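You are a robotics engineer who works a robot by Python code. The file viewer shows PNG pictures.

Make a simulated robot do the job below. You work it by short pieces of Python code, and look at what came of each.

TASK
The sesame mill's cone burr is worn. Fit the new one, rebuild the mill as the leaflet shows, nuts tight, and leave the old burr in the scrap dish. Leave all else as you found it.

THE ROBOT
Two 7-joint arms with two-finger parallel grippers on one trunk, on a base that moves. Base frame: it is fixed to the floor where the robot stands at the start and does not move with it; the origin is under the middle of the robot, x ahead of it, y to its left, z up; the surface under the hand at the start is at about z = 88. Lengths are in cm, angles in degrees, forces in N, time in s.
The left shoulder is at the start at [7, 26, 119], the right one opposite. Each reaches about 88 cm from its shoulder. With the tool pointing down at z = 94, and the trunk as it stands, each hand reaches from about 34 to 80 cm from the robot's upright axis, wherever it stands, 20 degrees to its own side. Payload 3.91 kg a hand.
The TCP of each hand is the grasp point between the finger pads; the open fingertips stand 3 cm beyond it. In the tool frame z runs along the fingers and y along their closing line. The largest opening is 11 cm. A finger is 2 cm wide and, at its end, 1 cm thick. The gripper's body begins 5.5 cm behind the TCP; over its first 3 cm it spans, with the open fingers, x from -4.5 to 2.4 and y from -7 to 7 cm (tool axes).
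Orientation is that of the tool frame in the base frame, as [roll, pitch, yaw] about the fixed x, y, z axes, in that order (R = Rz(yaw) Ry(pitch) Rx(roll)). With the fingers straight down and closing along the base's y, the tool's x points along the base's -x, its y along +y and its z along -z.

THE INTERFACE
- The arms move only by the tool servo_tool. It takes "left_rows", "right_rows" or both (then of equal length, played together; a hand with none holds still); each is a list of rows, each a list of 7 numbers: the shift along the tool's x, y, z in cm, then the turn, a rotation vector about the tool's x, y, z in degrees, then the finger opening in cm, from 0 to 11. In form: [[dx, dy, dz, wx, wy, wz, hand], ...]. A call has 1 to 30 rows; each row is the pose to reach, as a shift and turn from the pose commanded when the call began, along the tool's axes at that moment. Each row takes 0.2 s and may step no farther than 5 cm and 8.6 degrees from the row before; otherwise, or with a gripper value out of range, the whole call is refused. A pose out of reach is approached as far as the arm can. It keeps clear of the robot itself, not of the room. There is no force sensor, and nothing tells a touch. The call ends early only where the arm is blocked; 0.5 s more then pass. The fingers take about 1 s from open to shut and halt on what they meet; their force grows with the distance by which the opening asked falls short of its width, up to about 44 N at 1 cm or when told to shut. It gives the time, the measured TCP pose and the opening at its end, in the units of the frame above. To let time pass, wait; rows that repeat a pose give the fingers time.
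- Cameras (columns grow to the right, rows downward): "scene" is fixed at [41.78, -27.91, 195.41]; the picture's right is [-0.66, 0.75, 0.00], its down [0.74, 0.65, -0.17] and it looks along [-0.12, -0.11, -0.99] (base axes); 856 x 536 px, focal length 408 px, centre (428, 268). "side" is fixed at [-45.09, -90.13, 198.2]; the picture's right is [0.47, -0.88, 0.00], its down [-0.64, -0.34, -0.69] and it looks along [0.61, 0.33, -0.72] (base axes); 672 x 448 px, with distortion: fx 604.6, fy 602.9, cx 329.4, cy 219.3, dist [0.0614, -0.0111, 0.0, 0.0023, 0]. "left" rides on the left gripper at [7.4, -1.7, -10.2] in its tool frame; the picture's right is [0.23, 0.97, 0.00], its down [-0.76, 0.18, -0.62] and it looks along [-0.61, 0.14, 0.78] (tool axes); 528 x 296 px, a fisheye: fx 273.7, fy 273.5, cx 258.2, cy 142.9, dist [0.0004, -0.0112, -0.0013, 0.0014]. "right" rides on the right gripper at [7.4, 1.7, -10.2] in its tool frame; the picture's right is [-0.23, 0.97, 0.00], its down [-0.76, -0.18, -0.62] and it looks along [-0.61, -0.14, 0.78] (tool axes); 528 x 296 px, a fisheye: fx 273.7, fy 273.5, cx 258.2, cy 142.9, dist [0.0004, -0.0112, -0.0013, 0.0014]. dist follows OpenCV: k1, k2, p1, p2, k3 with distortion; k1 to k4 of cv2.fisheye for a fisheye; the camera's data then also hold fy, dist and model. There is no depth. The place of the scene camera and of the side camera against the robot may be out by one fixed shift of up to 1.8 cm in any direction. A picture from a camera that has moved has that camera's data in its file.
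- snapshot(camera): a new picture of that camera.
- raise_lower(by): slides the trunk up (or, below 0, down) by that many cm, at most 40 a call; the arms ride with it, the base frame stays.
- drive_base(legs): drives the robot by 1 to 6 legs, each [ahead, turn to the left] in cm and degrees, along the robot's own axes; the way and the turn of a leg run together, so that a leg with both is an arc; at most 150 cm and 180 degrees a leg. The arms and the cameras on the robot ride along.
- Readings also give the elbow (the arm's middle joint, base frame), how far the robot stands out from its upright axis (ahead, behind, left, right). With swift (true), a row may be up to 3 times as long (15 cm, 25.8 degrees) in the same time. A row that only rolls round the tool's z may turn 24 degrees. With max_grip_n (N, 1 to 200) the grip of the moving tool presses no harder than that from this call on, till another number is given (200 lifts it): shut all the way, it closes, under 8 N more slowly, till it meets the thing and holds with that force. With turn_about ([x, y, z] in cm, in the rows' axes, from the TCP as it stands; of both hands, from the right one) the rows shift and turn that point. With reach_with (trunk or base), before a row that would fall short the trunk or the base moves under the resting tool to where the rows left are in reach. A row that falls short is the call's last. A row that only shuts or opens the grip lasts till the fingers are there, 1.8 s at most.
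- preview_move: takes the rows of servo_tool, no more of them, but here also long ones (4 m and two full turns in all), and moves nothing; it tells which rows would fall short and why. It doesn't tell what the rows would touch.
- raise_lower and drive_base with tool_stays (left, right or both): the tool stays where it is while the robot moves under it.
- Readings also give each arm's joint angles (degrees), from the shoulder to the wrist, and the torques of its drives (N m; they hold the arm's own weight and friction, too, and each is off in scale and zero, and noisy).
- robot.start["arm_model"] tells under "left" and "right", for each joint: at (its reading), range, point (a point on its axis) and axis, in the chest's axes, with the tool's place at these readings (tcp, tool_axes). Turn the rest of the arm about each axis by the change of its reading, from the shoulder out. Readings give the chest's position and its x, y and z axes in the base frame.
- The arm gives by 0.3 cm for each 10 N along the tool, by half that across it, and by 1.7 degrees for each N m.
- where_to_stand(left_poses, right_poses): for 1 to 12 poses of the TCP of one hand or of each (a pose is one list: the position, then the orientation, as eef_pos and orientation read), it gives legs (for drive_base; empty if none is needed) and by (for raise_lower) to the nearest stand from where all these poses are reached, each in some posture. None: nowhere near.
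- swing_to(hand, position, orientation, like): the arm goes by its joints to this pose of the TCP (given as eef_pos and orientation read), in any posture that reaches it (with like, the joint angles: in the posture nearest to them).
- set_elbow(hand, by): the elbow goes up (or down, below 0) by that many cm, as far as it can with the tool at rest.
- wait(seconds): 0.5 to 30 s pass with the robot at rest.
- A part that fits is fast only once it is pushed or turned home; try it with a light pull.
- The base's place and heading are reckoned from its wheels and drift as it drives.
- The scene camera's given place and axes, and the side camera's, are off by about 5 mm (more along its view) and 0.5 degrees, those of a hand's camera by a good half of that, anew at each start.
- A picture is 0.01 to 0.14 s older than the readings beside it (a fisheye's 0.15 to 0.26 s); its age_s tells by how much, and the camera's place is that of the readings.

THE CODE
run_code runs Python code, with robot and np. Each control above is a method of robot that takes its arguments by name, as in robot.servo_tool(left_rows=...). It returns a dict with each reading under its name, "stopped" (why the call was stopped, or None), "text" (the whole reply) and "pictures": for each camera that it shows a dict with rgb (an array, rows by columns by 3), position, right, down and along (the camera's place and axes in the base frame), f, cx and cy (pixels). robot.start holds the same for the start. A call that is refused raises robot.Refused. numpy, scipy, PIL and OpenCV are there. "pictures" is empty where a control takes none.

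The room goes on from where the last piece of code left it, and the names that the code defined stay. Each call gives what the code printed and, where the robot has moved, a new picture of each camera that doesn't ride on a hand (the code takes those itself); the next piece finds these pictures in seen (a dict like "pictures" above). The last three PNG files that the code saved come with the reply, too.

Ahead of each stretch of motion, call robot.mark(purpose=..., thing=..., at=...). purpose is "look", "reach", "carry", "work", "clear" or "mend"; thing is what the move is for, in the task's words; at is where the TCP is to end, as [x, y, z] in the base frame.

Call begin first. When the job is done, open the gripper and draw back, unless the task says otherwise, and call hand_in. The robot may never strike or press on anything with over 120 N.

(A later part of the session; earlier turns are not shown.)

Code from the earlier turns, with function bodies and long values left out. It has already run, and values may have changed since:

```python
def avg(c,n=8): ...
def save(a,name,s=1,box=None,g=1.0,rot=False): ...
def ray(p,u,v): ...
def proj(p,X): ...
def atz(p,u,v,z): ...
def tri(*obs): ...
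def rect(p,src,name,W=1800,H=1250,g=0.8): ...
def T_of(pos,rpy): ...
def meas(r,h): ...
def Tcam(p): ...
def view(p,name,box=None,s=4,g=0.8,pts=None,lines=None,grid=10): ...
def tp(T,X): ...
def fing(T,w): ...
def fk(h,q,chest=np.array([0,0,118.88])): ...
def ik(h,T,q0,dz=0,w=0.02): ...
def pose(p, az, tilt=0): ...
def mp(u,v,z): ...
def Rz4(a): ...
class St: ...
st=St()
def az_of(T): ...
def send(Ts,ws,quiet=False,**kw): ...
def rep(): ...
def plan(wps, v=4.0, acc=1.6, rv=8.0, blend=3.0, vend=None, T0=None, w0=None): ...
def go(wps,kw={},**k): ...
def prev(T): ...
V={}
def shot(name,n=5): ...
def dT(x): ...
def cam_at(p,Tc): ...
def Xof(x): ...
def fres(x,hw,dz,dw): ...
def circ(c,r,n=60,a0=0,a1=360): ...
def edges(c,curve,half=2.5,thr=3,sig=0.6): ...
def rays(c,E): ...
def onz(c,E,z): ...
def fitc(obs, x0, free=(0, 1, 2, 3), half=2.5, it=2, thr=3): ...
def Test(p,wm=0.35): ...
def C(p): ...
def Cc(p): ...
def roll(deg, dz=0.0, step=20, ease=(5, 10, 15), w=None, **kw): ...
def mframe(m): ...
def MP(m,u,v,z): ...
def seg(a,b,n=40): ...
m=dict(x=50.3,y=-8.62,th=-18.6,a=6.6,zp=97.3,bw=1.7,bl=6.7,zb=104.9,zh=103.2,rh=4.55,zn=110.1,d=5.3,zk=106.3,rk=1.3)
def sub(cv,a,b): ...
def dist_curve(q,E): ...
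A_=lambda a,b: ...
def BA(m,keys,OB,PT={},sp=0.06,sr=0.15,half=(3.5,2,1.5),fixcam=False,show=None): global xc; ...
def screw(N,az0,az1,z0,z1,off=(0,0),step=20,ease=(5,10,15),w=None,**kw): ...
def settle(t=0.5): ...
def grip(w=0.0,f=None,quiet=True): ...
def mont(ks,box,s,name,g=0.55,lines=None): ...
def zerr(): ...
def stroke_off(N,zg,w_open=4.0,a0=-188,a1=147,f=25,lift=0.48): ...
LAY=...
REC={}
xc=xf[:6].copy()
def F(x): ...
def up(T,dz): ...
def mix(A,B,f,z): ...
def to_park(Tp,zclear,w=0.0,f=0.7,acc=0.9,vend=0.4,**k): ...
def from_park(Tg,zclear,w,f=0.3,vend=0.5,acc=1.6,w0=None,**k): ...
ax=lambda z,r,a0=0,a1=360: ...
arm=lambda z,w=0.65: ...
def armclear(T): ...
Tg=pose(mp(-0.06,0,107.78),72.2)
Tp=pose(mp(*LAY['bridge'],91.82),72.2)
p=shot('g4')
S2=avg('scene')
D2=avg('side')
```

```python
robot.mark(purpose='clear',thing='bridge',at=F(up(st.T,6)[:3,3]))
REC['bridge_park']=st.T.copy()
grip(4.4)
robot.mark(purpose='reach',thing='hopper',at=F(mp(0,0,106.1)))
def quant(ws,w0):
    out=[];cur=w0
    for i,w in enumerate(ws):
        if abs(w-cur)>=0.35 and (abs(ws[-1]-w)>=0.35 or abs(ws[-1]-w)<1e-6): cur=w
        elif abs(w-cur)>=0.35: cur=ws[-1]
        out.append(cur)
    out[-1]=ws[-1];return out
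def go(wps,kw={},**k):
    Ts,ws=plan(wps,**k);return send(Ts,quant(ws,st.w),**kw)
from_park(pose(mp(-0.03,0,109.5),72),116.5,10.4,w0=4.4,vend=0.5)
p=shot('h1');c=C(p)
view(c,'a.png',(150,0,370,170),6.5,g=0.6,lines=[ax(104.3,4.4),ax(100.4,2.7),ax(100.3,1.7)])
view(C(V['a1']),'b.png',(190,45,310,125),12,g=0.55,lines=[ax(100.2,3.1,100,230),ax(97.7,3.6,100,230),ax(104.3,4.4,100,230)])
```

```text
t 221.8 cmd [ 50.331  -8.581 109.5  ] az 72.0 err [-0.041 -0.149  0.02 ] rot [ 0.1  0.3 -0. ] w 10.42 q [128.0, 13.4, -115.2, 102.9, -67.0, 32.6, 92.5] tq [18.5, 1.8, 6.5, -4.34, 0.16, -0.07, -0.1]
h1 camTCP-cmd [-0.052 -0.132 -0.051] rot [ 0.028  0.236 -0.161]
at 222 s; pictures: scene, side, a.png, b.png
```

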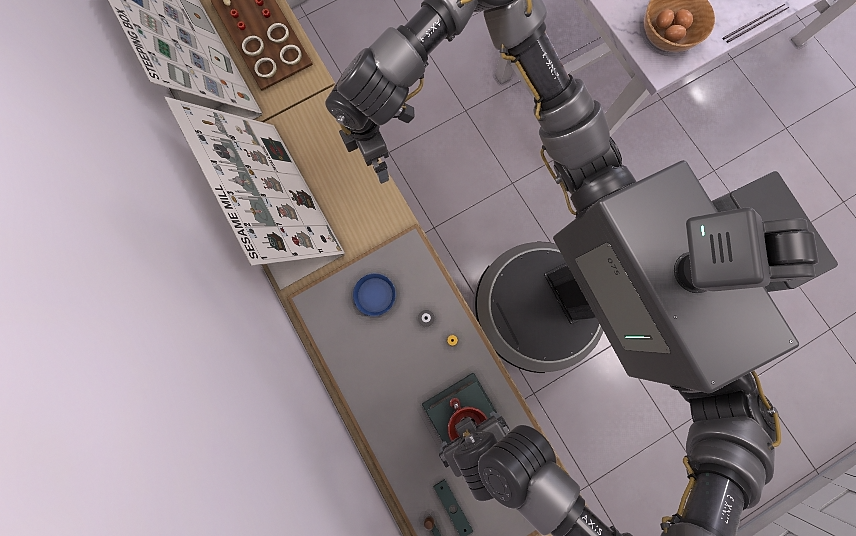

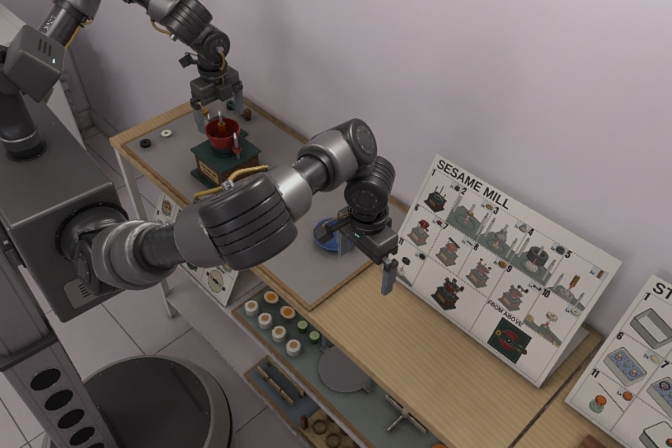

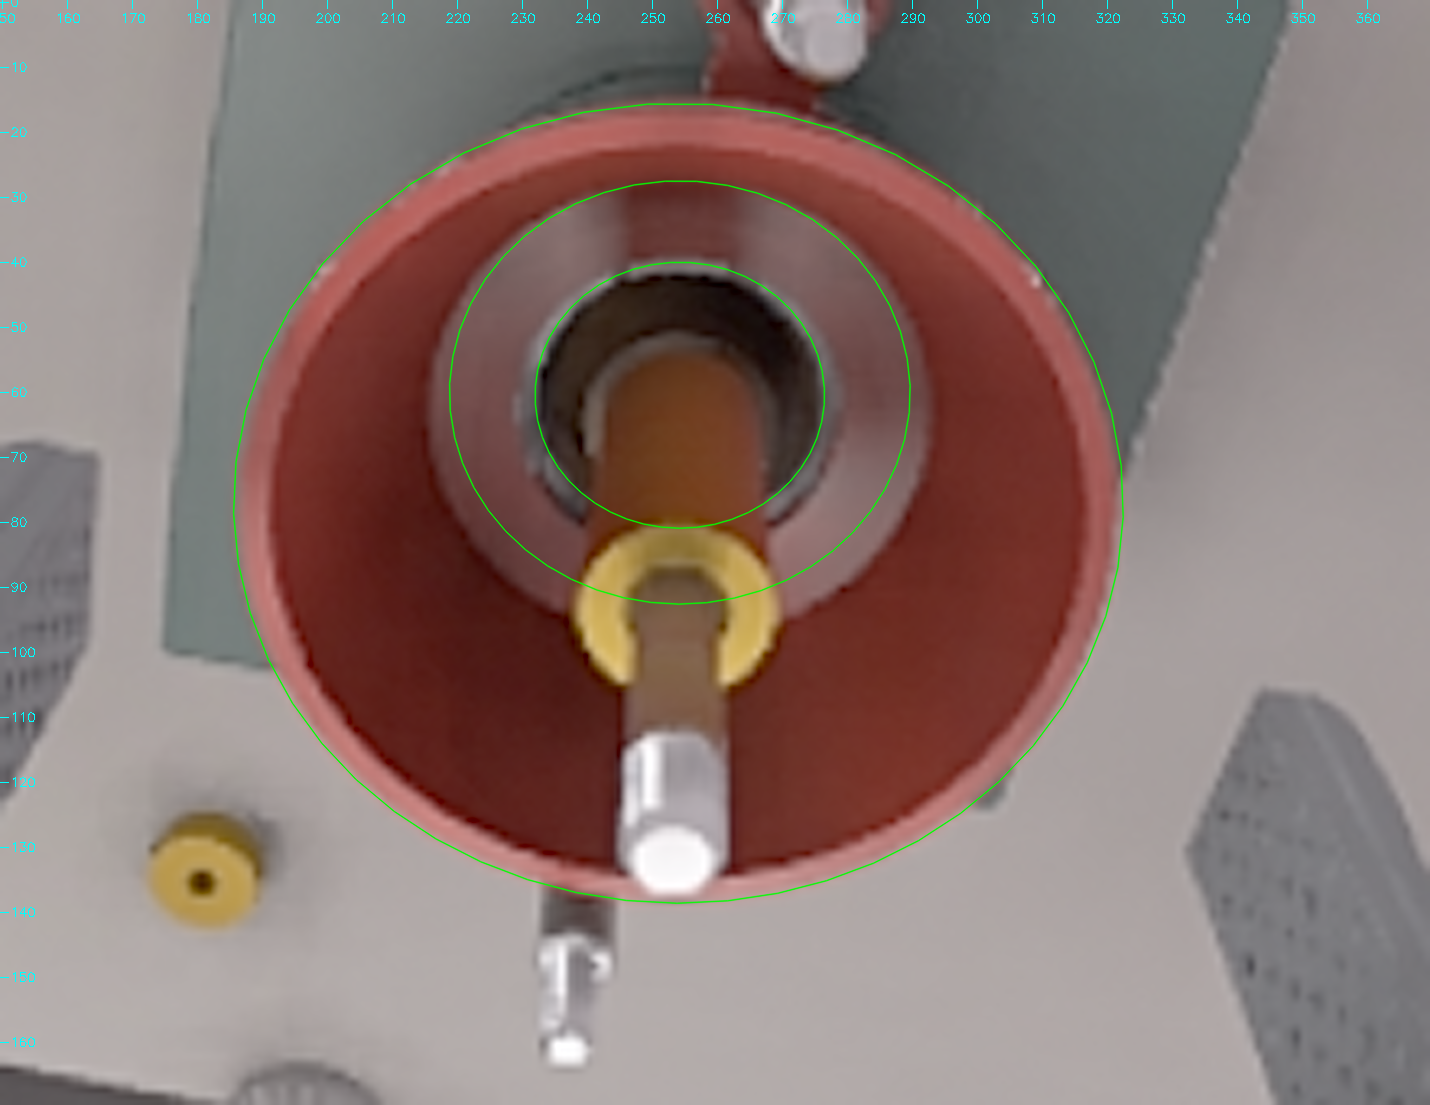

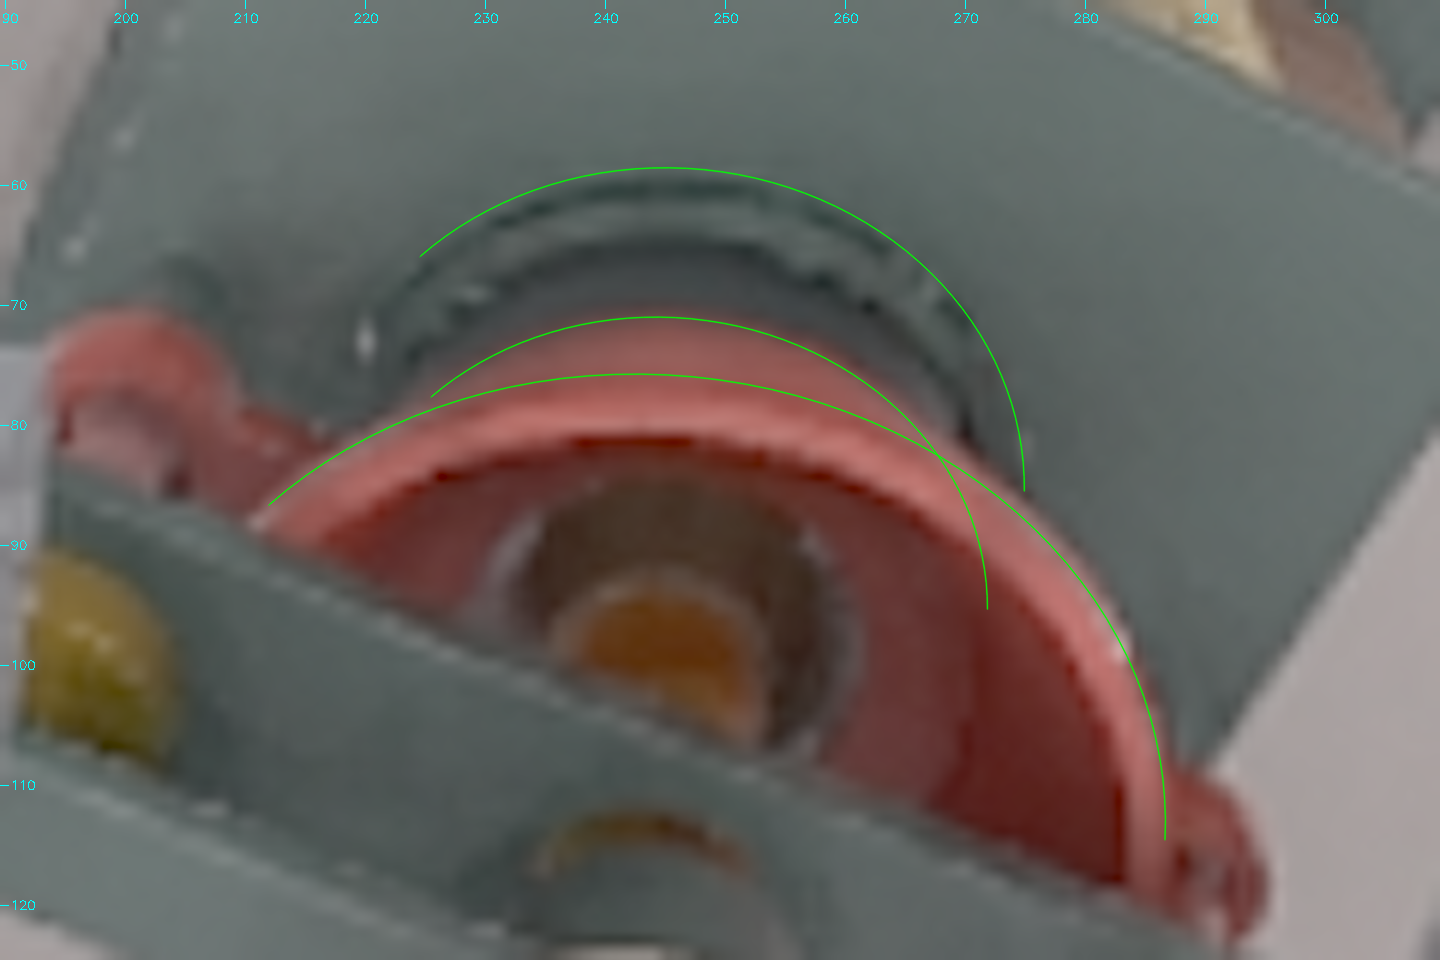

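```python
go([(pose(mp(-0.03,0,106.1),72),10.0)],acc=0.8,vend=0.4)
grip(0,30,False);REC['hop_on']=st.T.copy()
p=shot('h2');view(C(p),'a.png',(130,0,390,190),5.5,g=0.6)
```

```text
t 223.7 cmd [ 50.331  -8.581 106.1  ] az 72.0 err [-0.001  0.001 -0.1  ] rot [ 0.1  0.5 -0.1] w 10.02 q [124.8, 13.4, -116.6, 104.8, -64.6, 28.3, 94.3] tq [18.94, 1.71, 6.38, -4.29, 0.08, 0.01, -0.17]
t 224.7 cmd [ 50.331  -8.581 106.1  ] az 72.0 err [ 0.009 -0.019 -0.07 ] rot [-0.2  0.2  0. ] w 8.59 q [124.8, 13.6, -116.5, 105.1, -64.5, 27.8, 94.6] tq [20.11, 1.88, 6.82, -4.29, 0.12, -0.08, -0.09]
h2 camTCP-cmd [-0.044 -0.079 -0.058] rot [-0.232  0.116 -0.314]
at 225 s; pictures: scene, side, a.png
```

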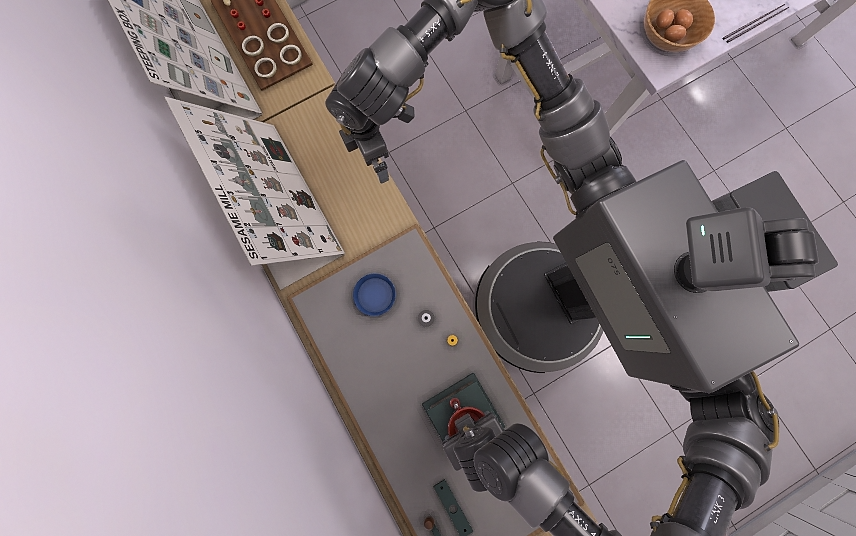

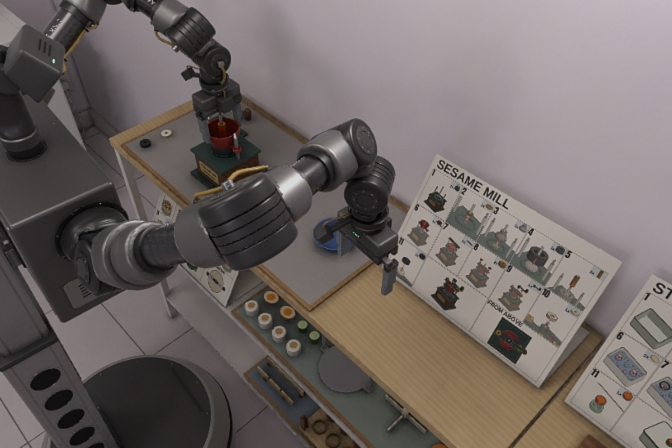

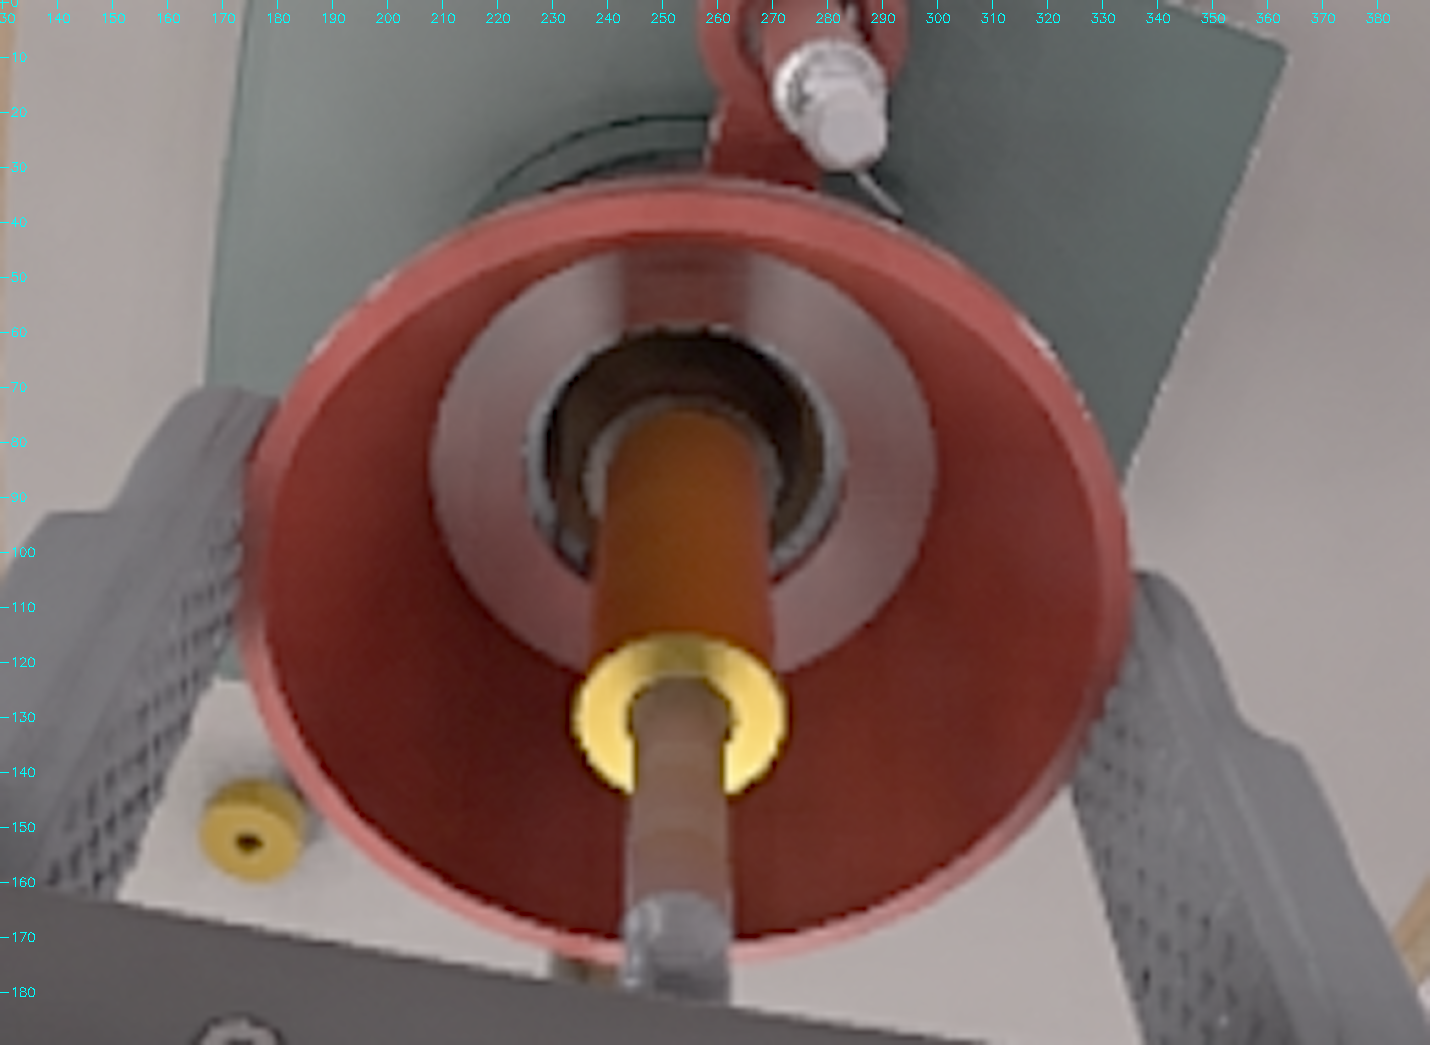

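```python
Tp=pose(mp(*LAY['hop'],94.7),72)
robot.mark(purpose='carry',thing='hopper',at=F(Tp[:3,3]))
go([(up(st.T,6.8),0)],v=1.3,acc=0.35,vend=0.35)
p=shot('h3');mont(['h2','h3'],(150,0,360,190),4.5,'a.png',g=0.6)
D2=avg('side');view(D2,'b.png',(180,85,275,175),11,g=0.65)
```

```text
t 227.6 cmd [ 50.331  -8.581 112.9  ] az 72.0 err [-0.161 -0.109 -0.19 ] rot [-0.2  0.1  0. ] w 8.59 q [132.0, 13.1, -115.2, 101.0, -68.0, 37.0, 90.6] tq [18.2, 1.0, 5.68, -5.5, 0.18, -0.1, -0.18]
h3 camTCP-cmd [-0.223 -0.212 -0.063] rot [-0.227  0.153 -0.237]
at 228 s; pictures: scene, side, a.png, b.png
```

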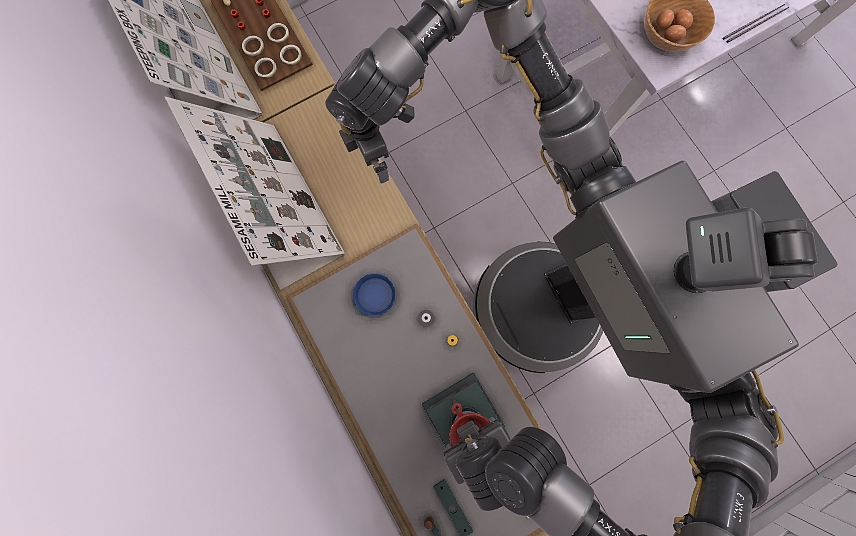

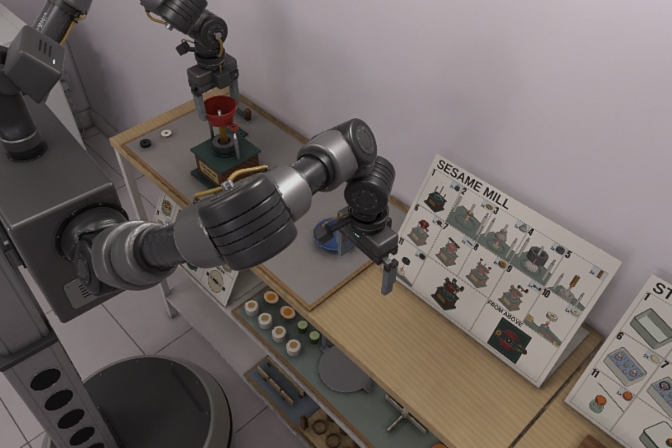

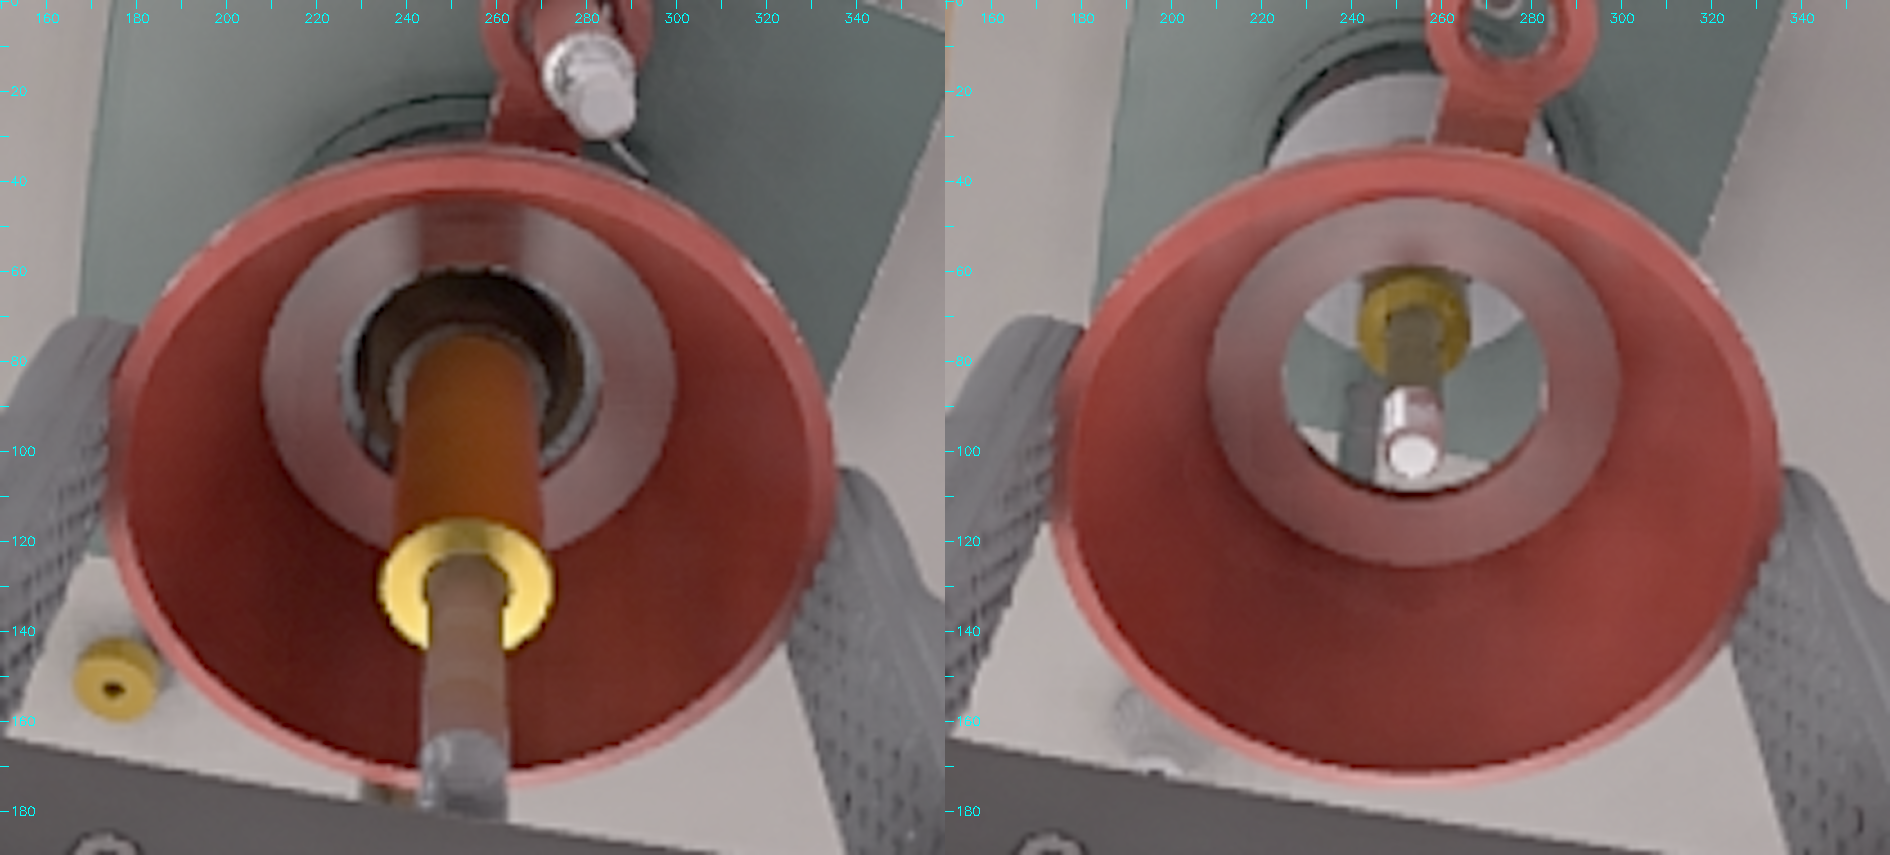

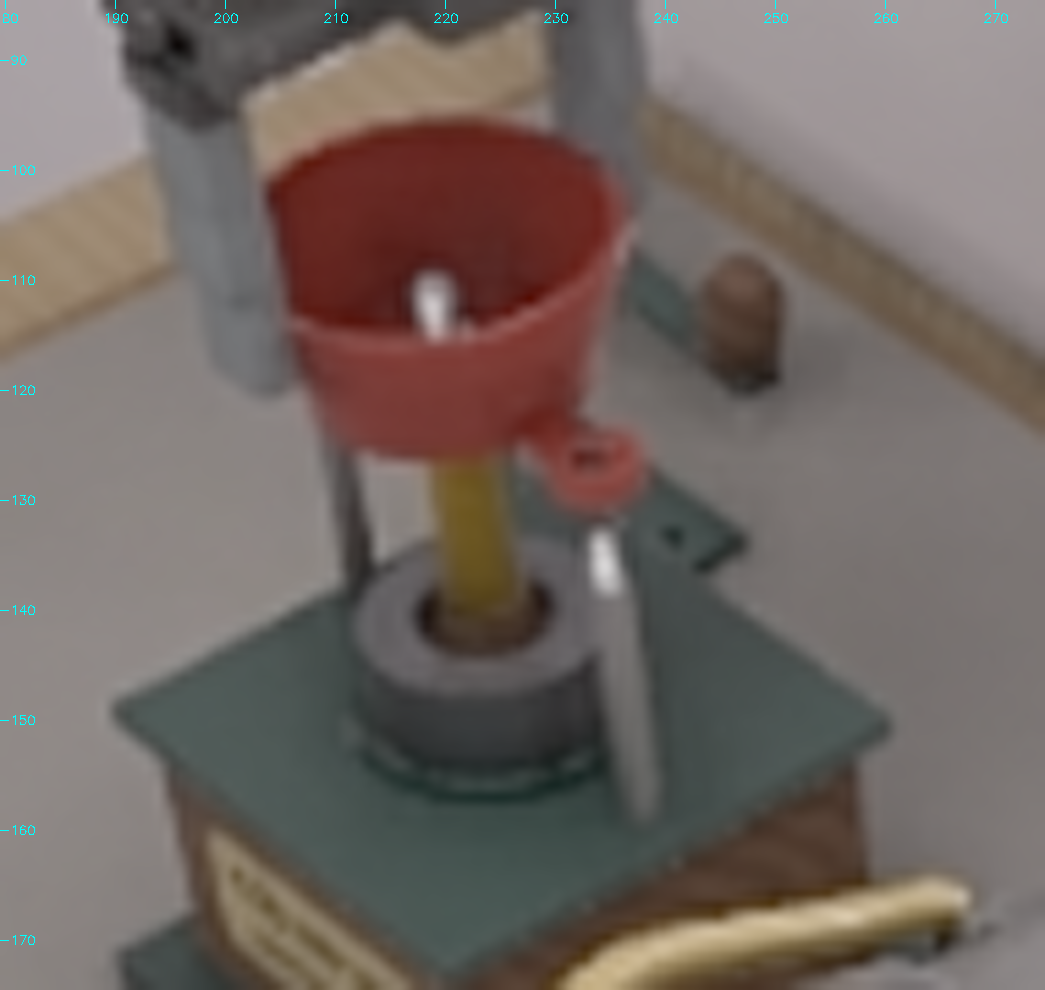

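```python
c=C(V['h3'])
x=fitc([(c,[(10,50),(100,130),(225,238),(270,283)])],[m['x'],m['y'],100.3,3.0],half=3);print(x)
x=fitc([(c,[(10,50),(100,130),(225,238),(270,283)])],[m['x'],m['y'],100.3,3.0],free=(2,3),half=3);print(x)
view(c,'a.png',(200,0,310,110),10,g=0.6,lines=[circ(x[0][:3],x[0][3])])
zr=float(np.clip(x[0][2],100.0,100.6))
Tp=pose(mp(*LAY['hop'],88.82+(106.05-zr)),72);print(Tp[:3,3])
to_park(up(Tp,0.0),120,vend=0.25)
print(zerr());p=shot('h4');mont(['h3','h4'],(150,0,360,190),4.5,'b.png',g=0.6)
```

```text
Traceback (most recent call last):
  File "code16", line 31, in fitc
    s=least_squares(f,x[free],loss='soft_l1',f_scale=0.02);x[free]=s.x
  File "code16", line 30, in f
    return np.concatenate([np.linalg.norm(onz(c,E,z[2])[:,:2]-z[:2],axis=1)-z[3] for (c,_),E in zip(obs,Es)])
                                          ~~~^^^^^^^^^^
  File "code16", line 22, in onz
    d=rays(c,E);return c['position']+d*((z-c['position'][2])/d[:,2])[:,None]
  File "code16", line 17, in rays
    if m=='fisheye': xy=cv2.fisheye.undistortPoints(E,K,np.array(c['dist'],float))[:,0]
                        ~~~~~~~~~~~~~~~~~~~~~~~~~~~~~~~~~~~~~~~~~~~~~~~~~~~~~~~~~~^^^^^
TypeError: 'NoneType' object is not subscriptable
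at 228 s; pictures: none, as the robot has not moved
```

```python
c=C(V['h3'])
view(c,'a.png',(200,0,310,110),10,g=0.6,lines=[ax(100.3,3.0),ax(106.05,0.9)])
```

```text
at 228 s; pictures: a.png
```

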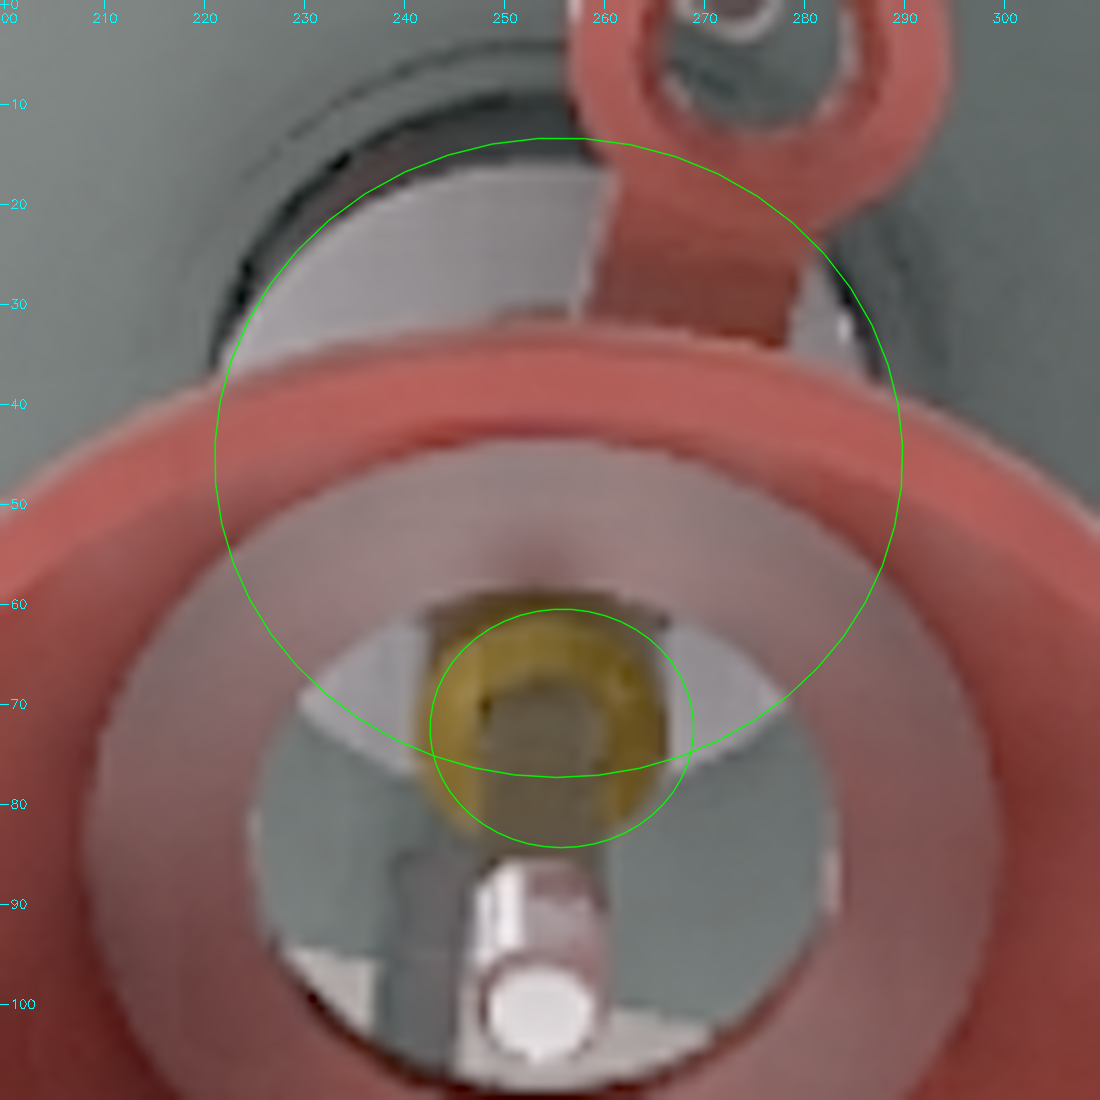

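```python
BIAS=np.array([-0.07,-0.07,-0.04])
def Cb(p,wc=0.6):
    T=Test(p);T[:3,3]=(1-wc)*T[:3,3]+wc*(p['Tcmd'][:3,3]+BIAS);return cam_at(p,T@Xof(xc))
Tp=pose(mp(*LAY['hop'],94.35),72)
to_park(Tp,120,vend=0.25)
print(zerr());p=shot('h4');mont(['h3','h4'],(150,0,360,190),4.5,'b.png',g=0.6)
S2=avg('scene');view(S2,'a.png',(405,360,525,480),9,g=0.65)
D2=avg('side');view(D2,'c.png',(170,85,275,175),11,g=0.65)
```

```text
t 232.4 cmd [58.621  7.126 94.35 ] az 72.0 err [-0.041 -0.096 -0.15 ] rot [0.  0.3 0. ] w 8.58 q [112.9, 35.5, -124.8, 106.5, -65.1, 11.9, 72.5] tq [19.19, -2.61, 7.28, -2.78, 0.14, -0.1, -0.13]
-0.08108551631161731
h4 camTCP-cmd [-0.036 -0.045 -0.112] rot [ 0.091  0.305 -0.183]
at 232 s; pictures: scene, side, b.png, a.png, c.png
```

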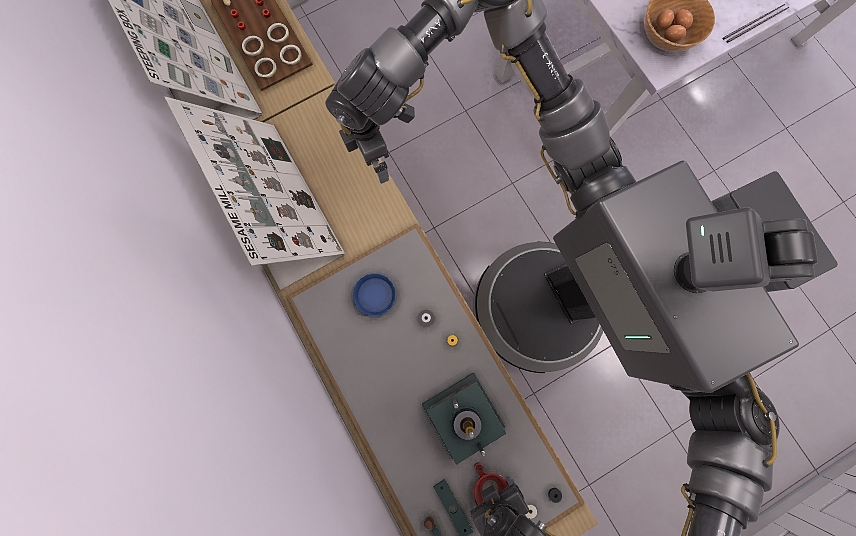

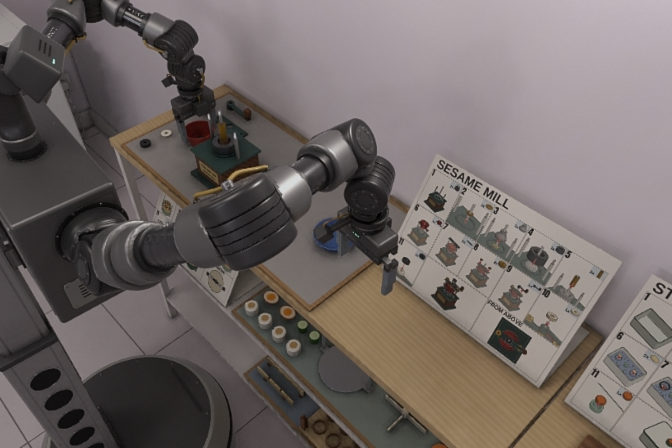

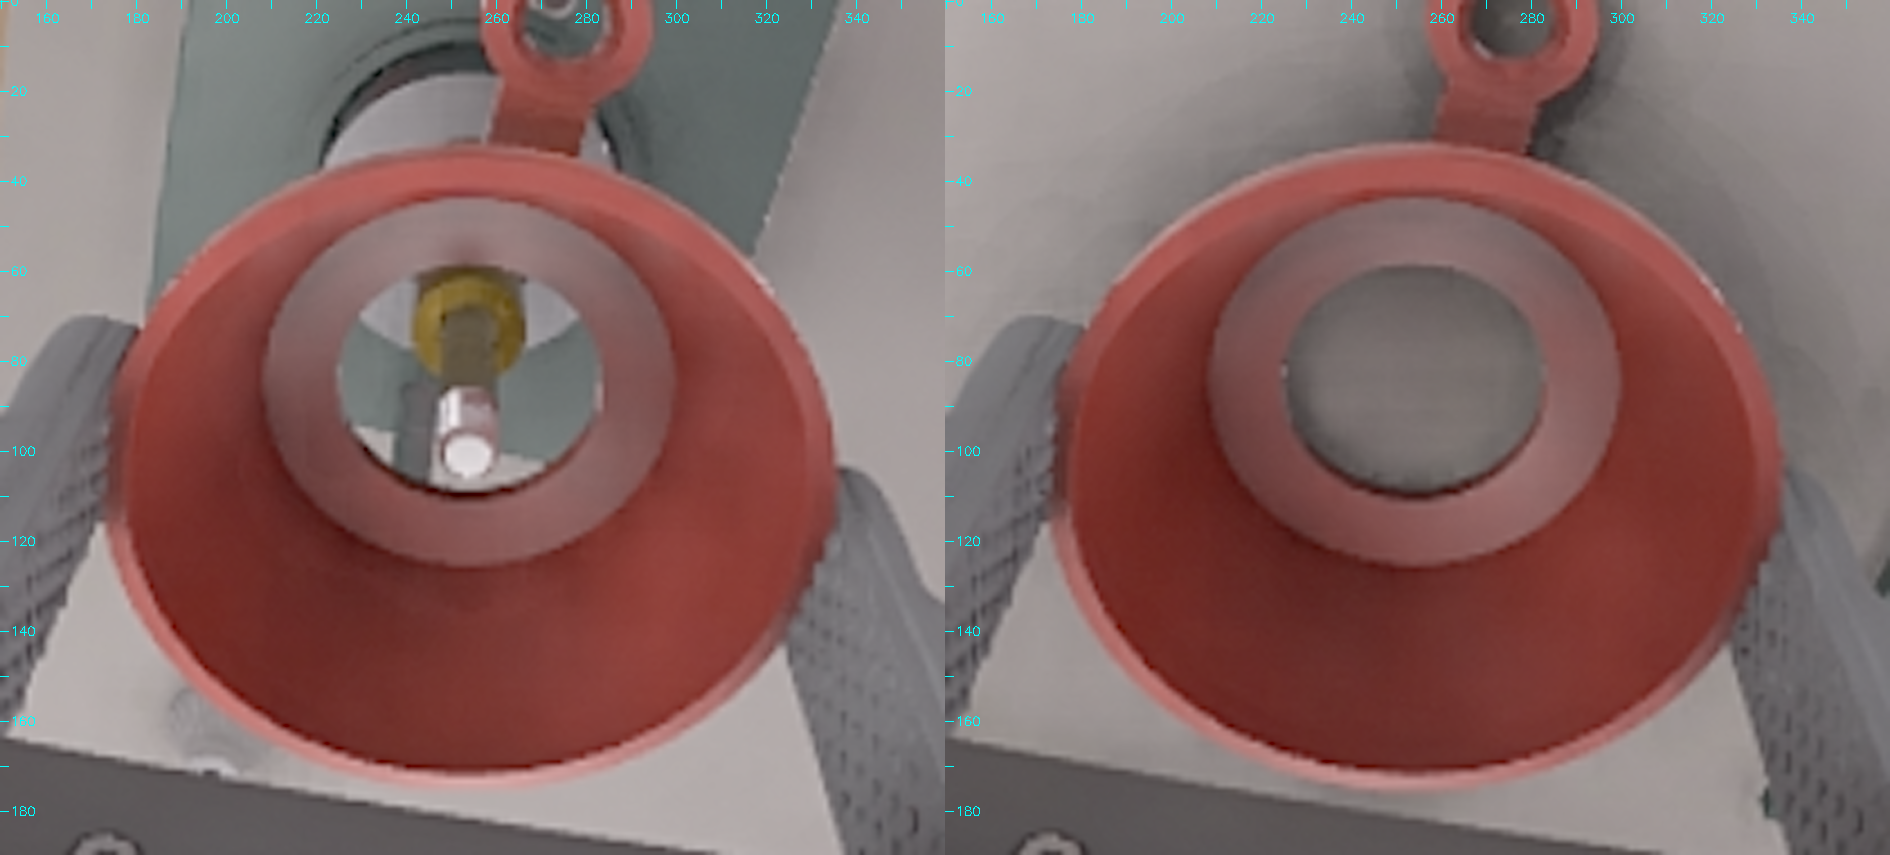

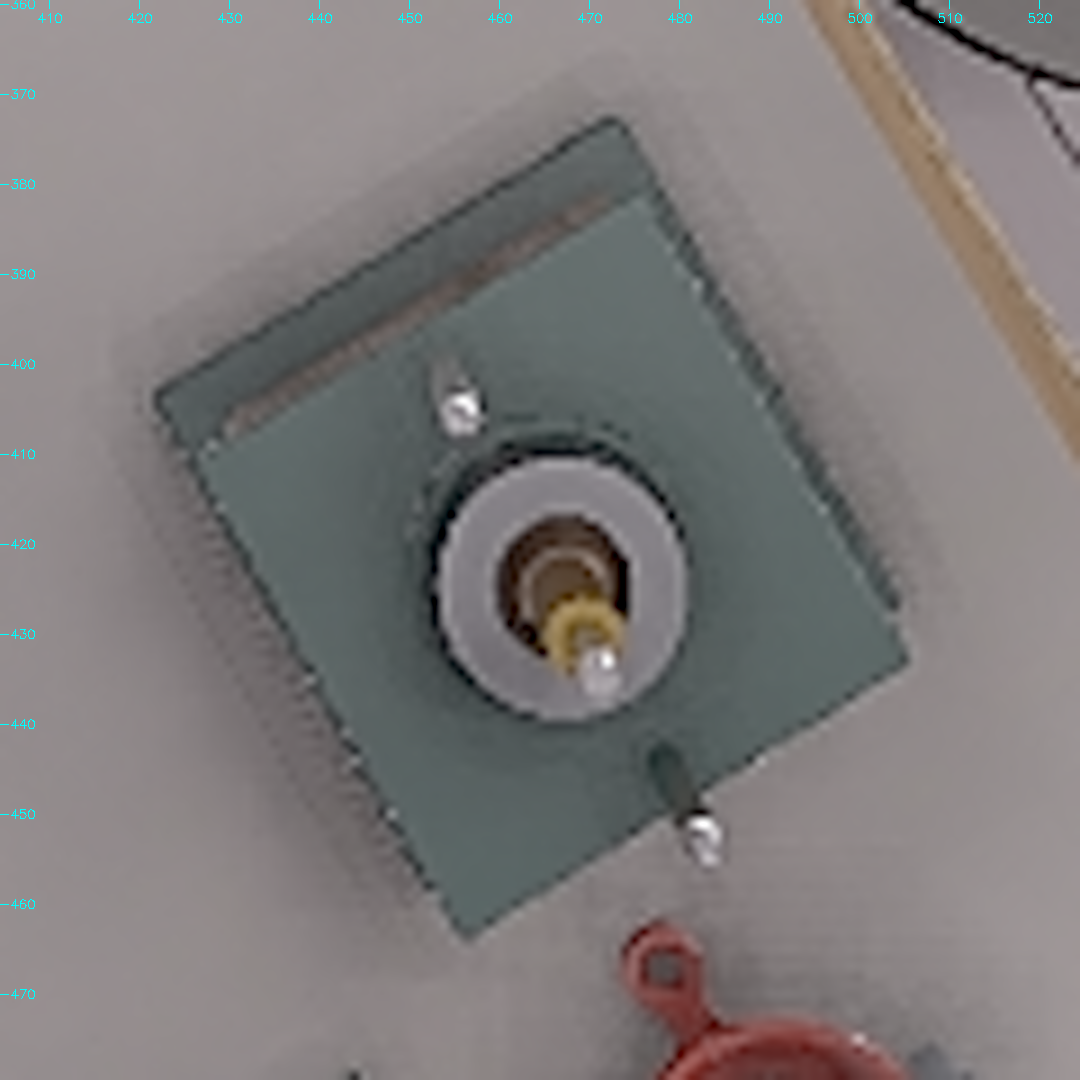

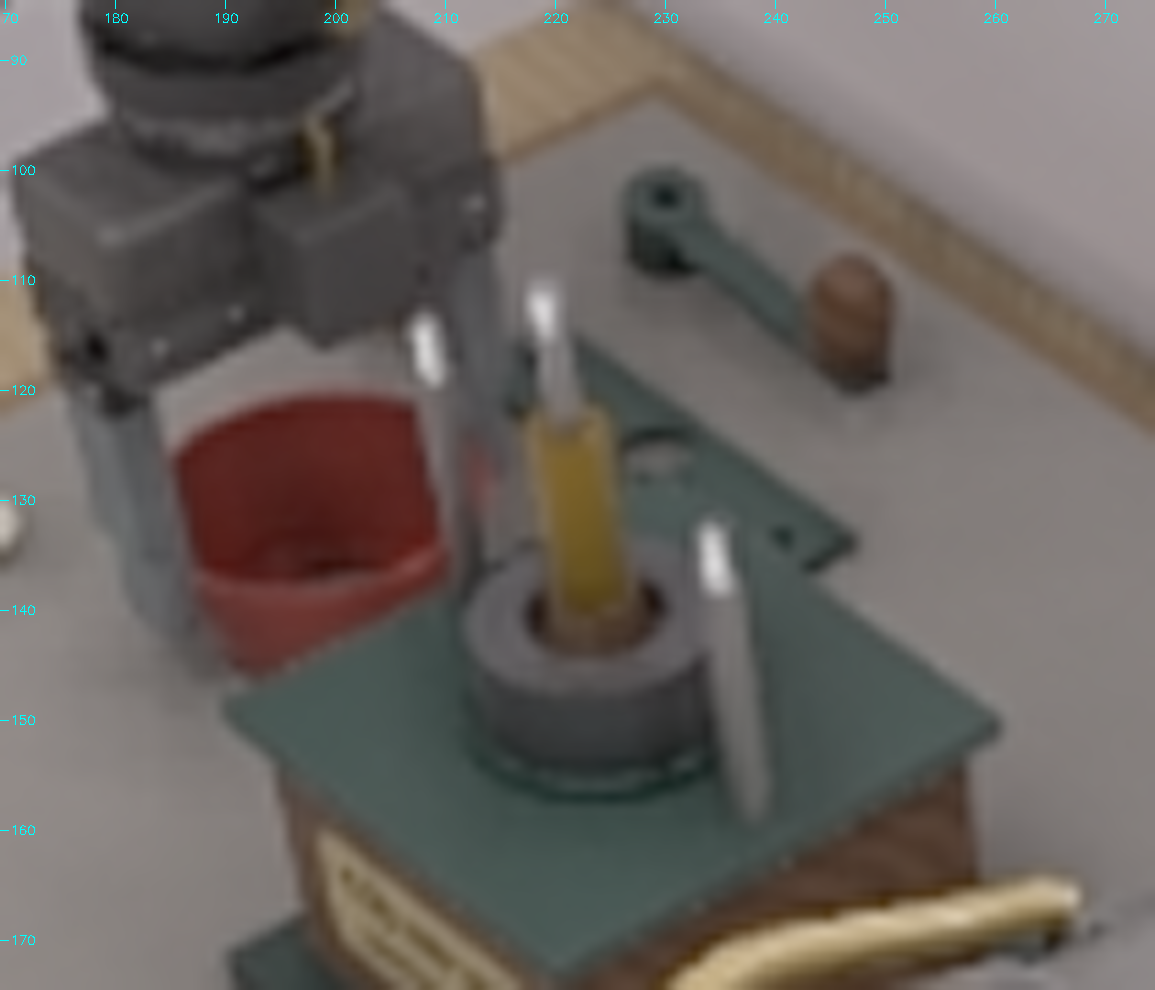

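```python
send([up(st.T,-0.15),up(st.T,-0.3)],[0,0]);e=zerr();print(e)
if e<0.08:
    send([up(st.T,-0.15),up(st.T,-0.3)],[0,0]);e=zerr();print(e)
p=shot('h5');mont(['h4','h5'],(150,0,360,190),4.5,'b.png',g=0.6)
```

```text
t 233.0 cmd [58.621  7.126 94.05 ] az 72.0 err [-0.031 -0.116  0.1  ] rot [ 0.1  0.3 -0. ] w 8.58 q [112.7, 35.5, -124.8, 106.4, -65.1, 11.8, 72.4] tq [16.93, -2.05, 6.61, -2.24, 0.59, 0.09, -0.24]
0.1708767393919146
h5 camTCP-cmd [-0.02  -0.066  0.142] rot [ 0.075  0.36  -0.175]
at 233 s; pictures: scene, side, b.png
```

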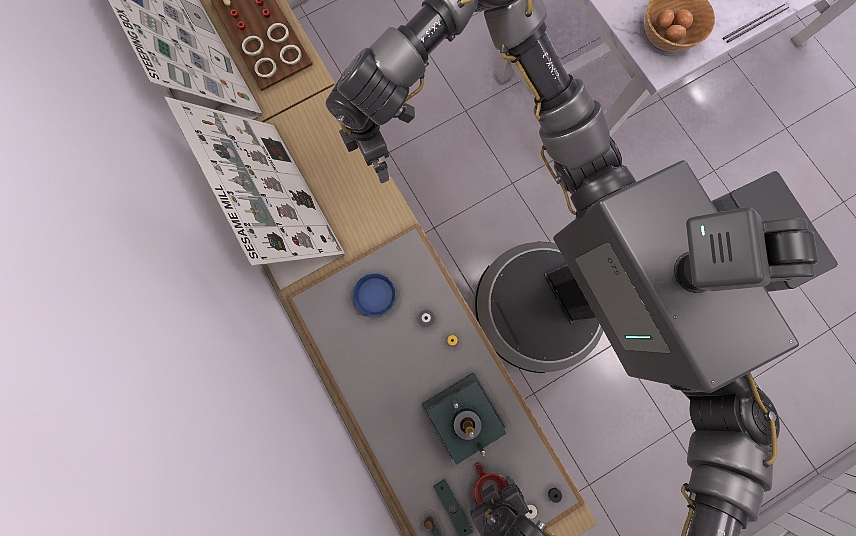

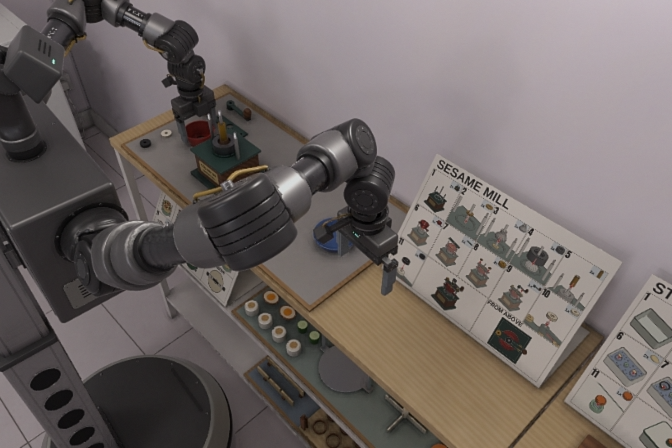

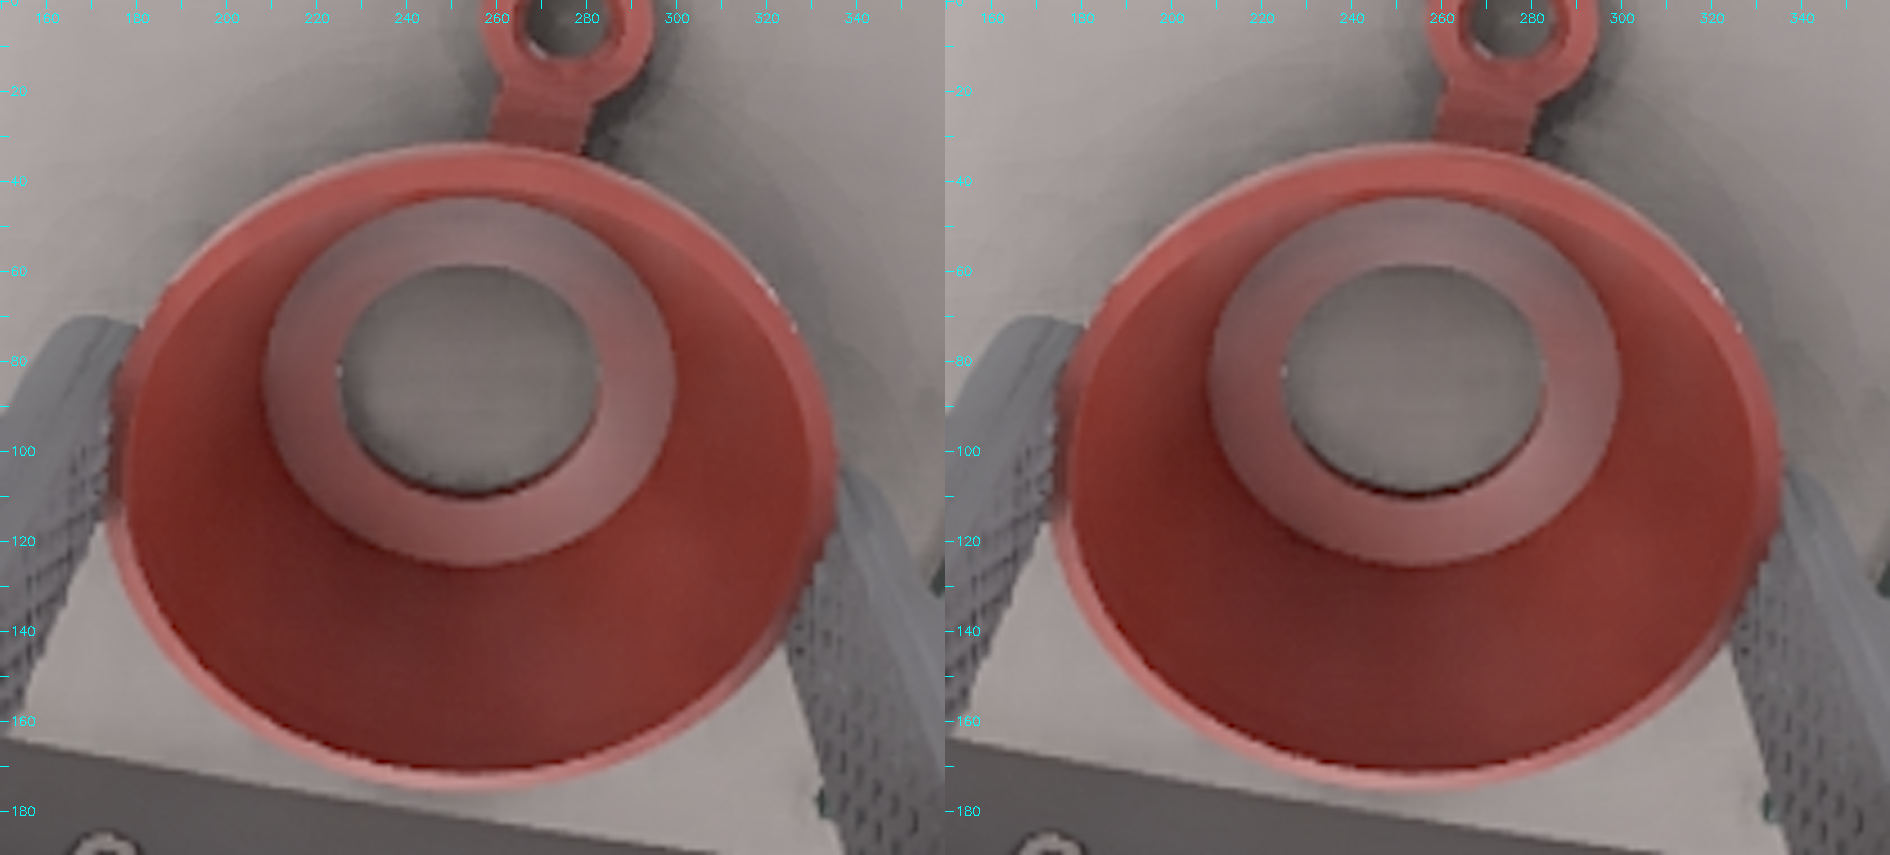

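```python
robot.mark(purpose='clear',thing='hopper',at=F(up(st.T,7)[:3,3]))
send([up(st.T,0.2)],[0],quiet=True);REC['hop_park']=st.T.copy()
grip(10.0)
robot.mark(purpose='reach',thing='brass sleeve',at=F(mp(0,0,107.05)))
from_park(pose(mp(-0.03,0,107.05),72),116.5,3.2,w0=10.0,vend=0.4)
p=shot('s1');c=Cb(p)
view(c,'a.png',(180,0,330,190),7,g=0.6,lines=[ax(100.6,2.95),ax(106.05,0.87),ax(101.2,0.87,0,150),ax(101.2,1.1,0,150)])
```

```text
t 238.8 cmd [ 50.331  -8.581 107.05 ] az 72.0 err [-0.121  0.001 -0.09 ] rot [ 0.  -0.  -0.1] w 3.15 q [125.4, 13.8, -115.6, 104.4, -65.6, 29.3, 93.9] tq [19.38, 1.5, 6.69, -4.17, 0.04, 0.04, -0.1]
s1 camTCP-cmd [-0.176 -0.1   -0.029] rot [ 0.033 -0.095 -0.273]
at 239 s; pictures: scene, side, a.png
```

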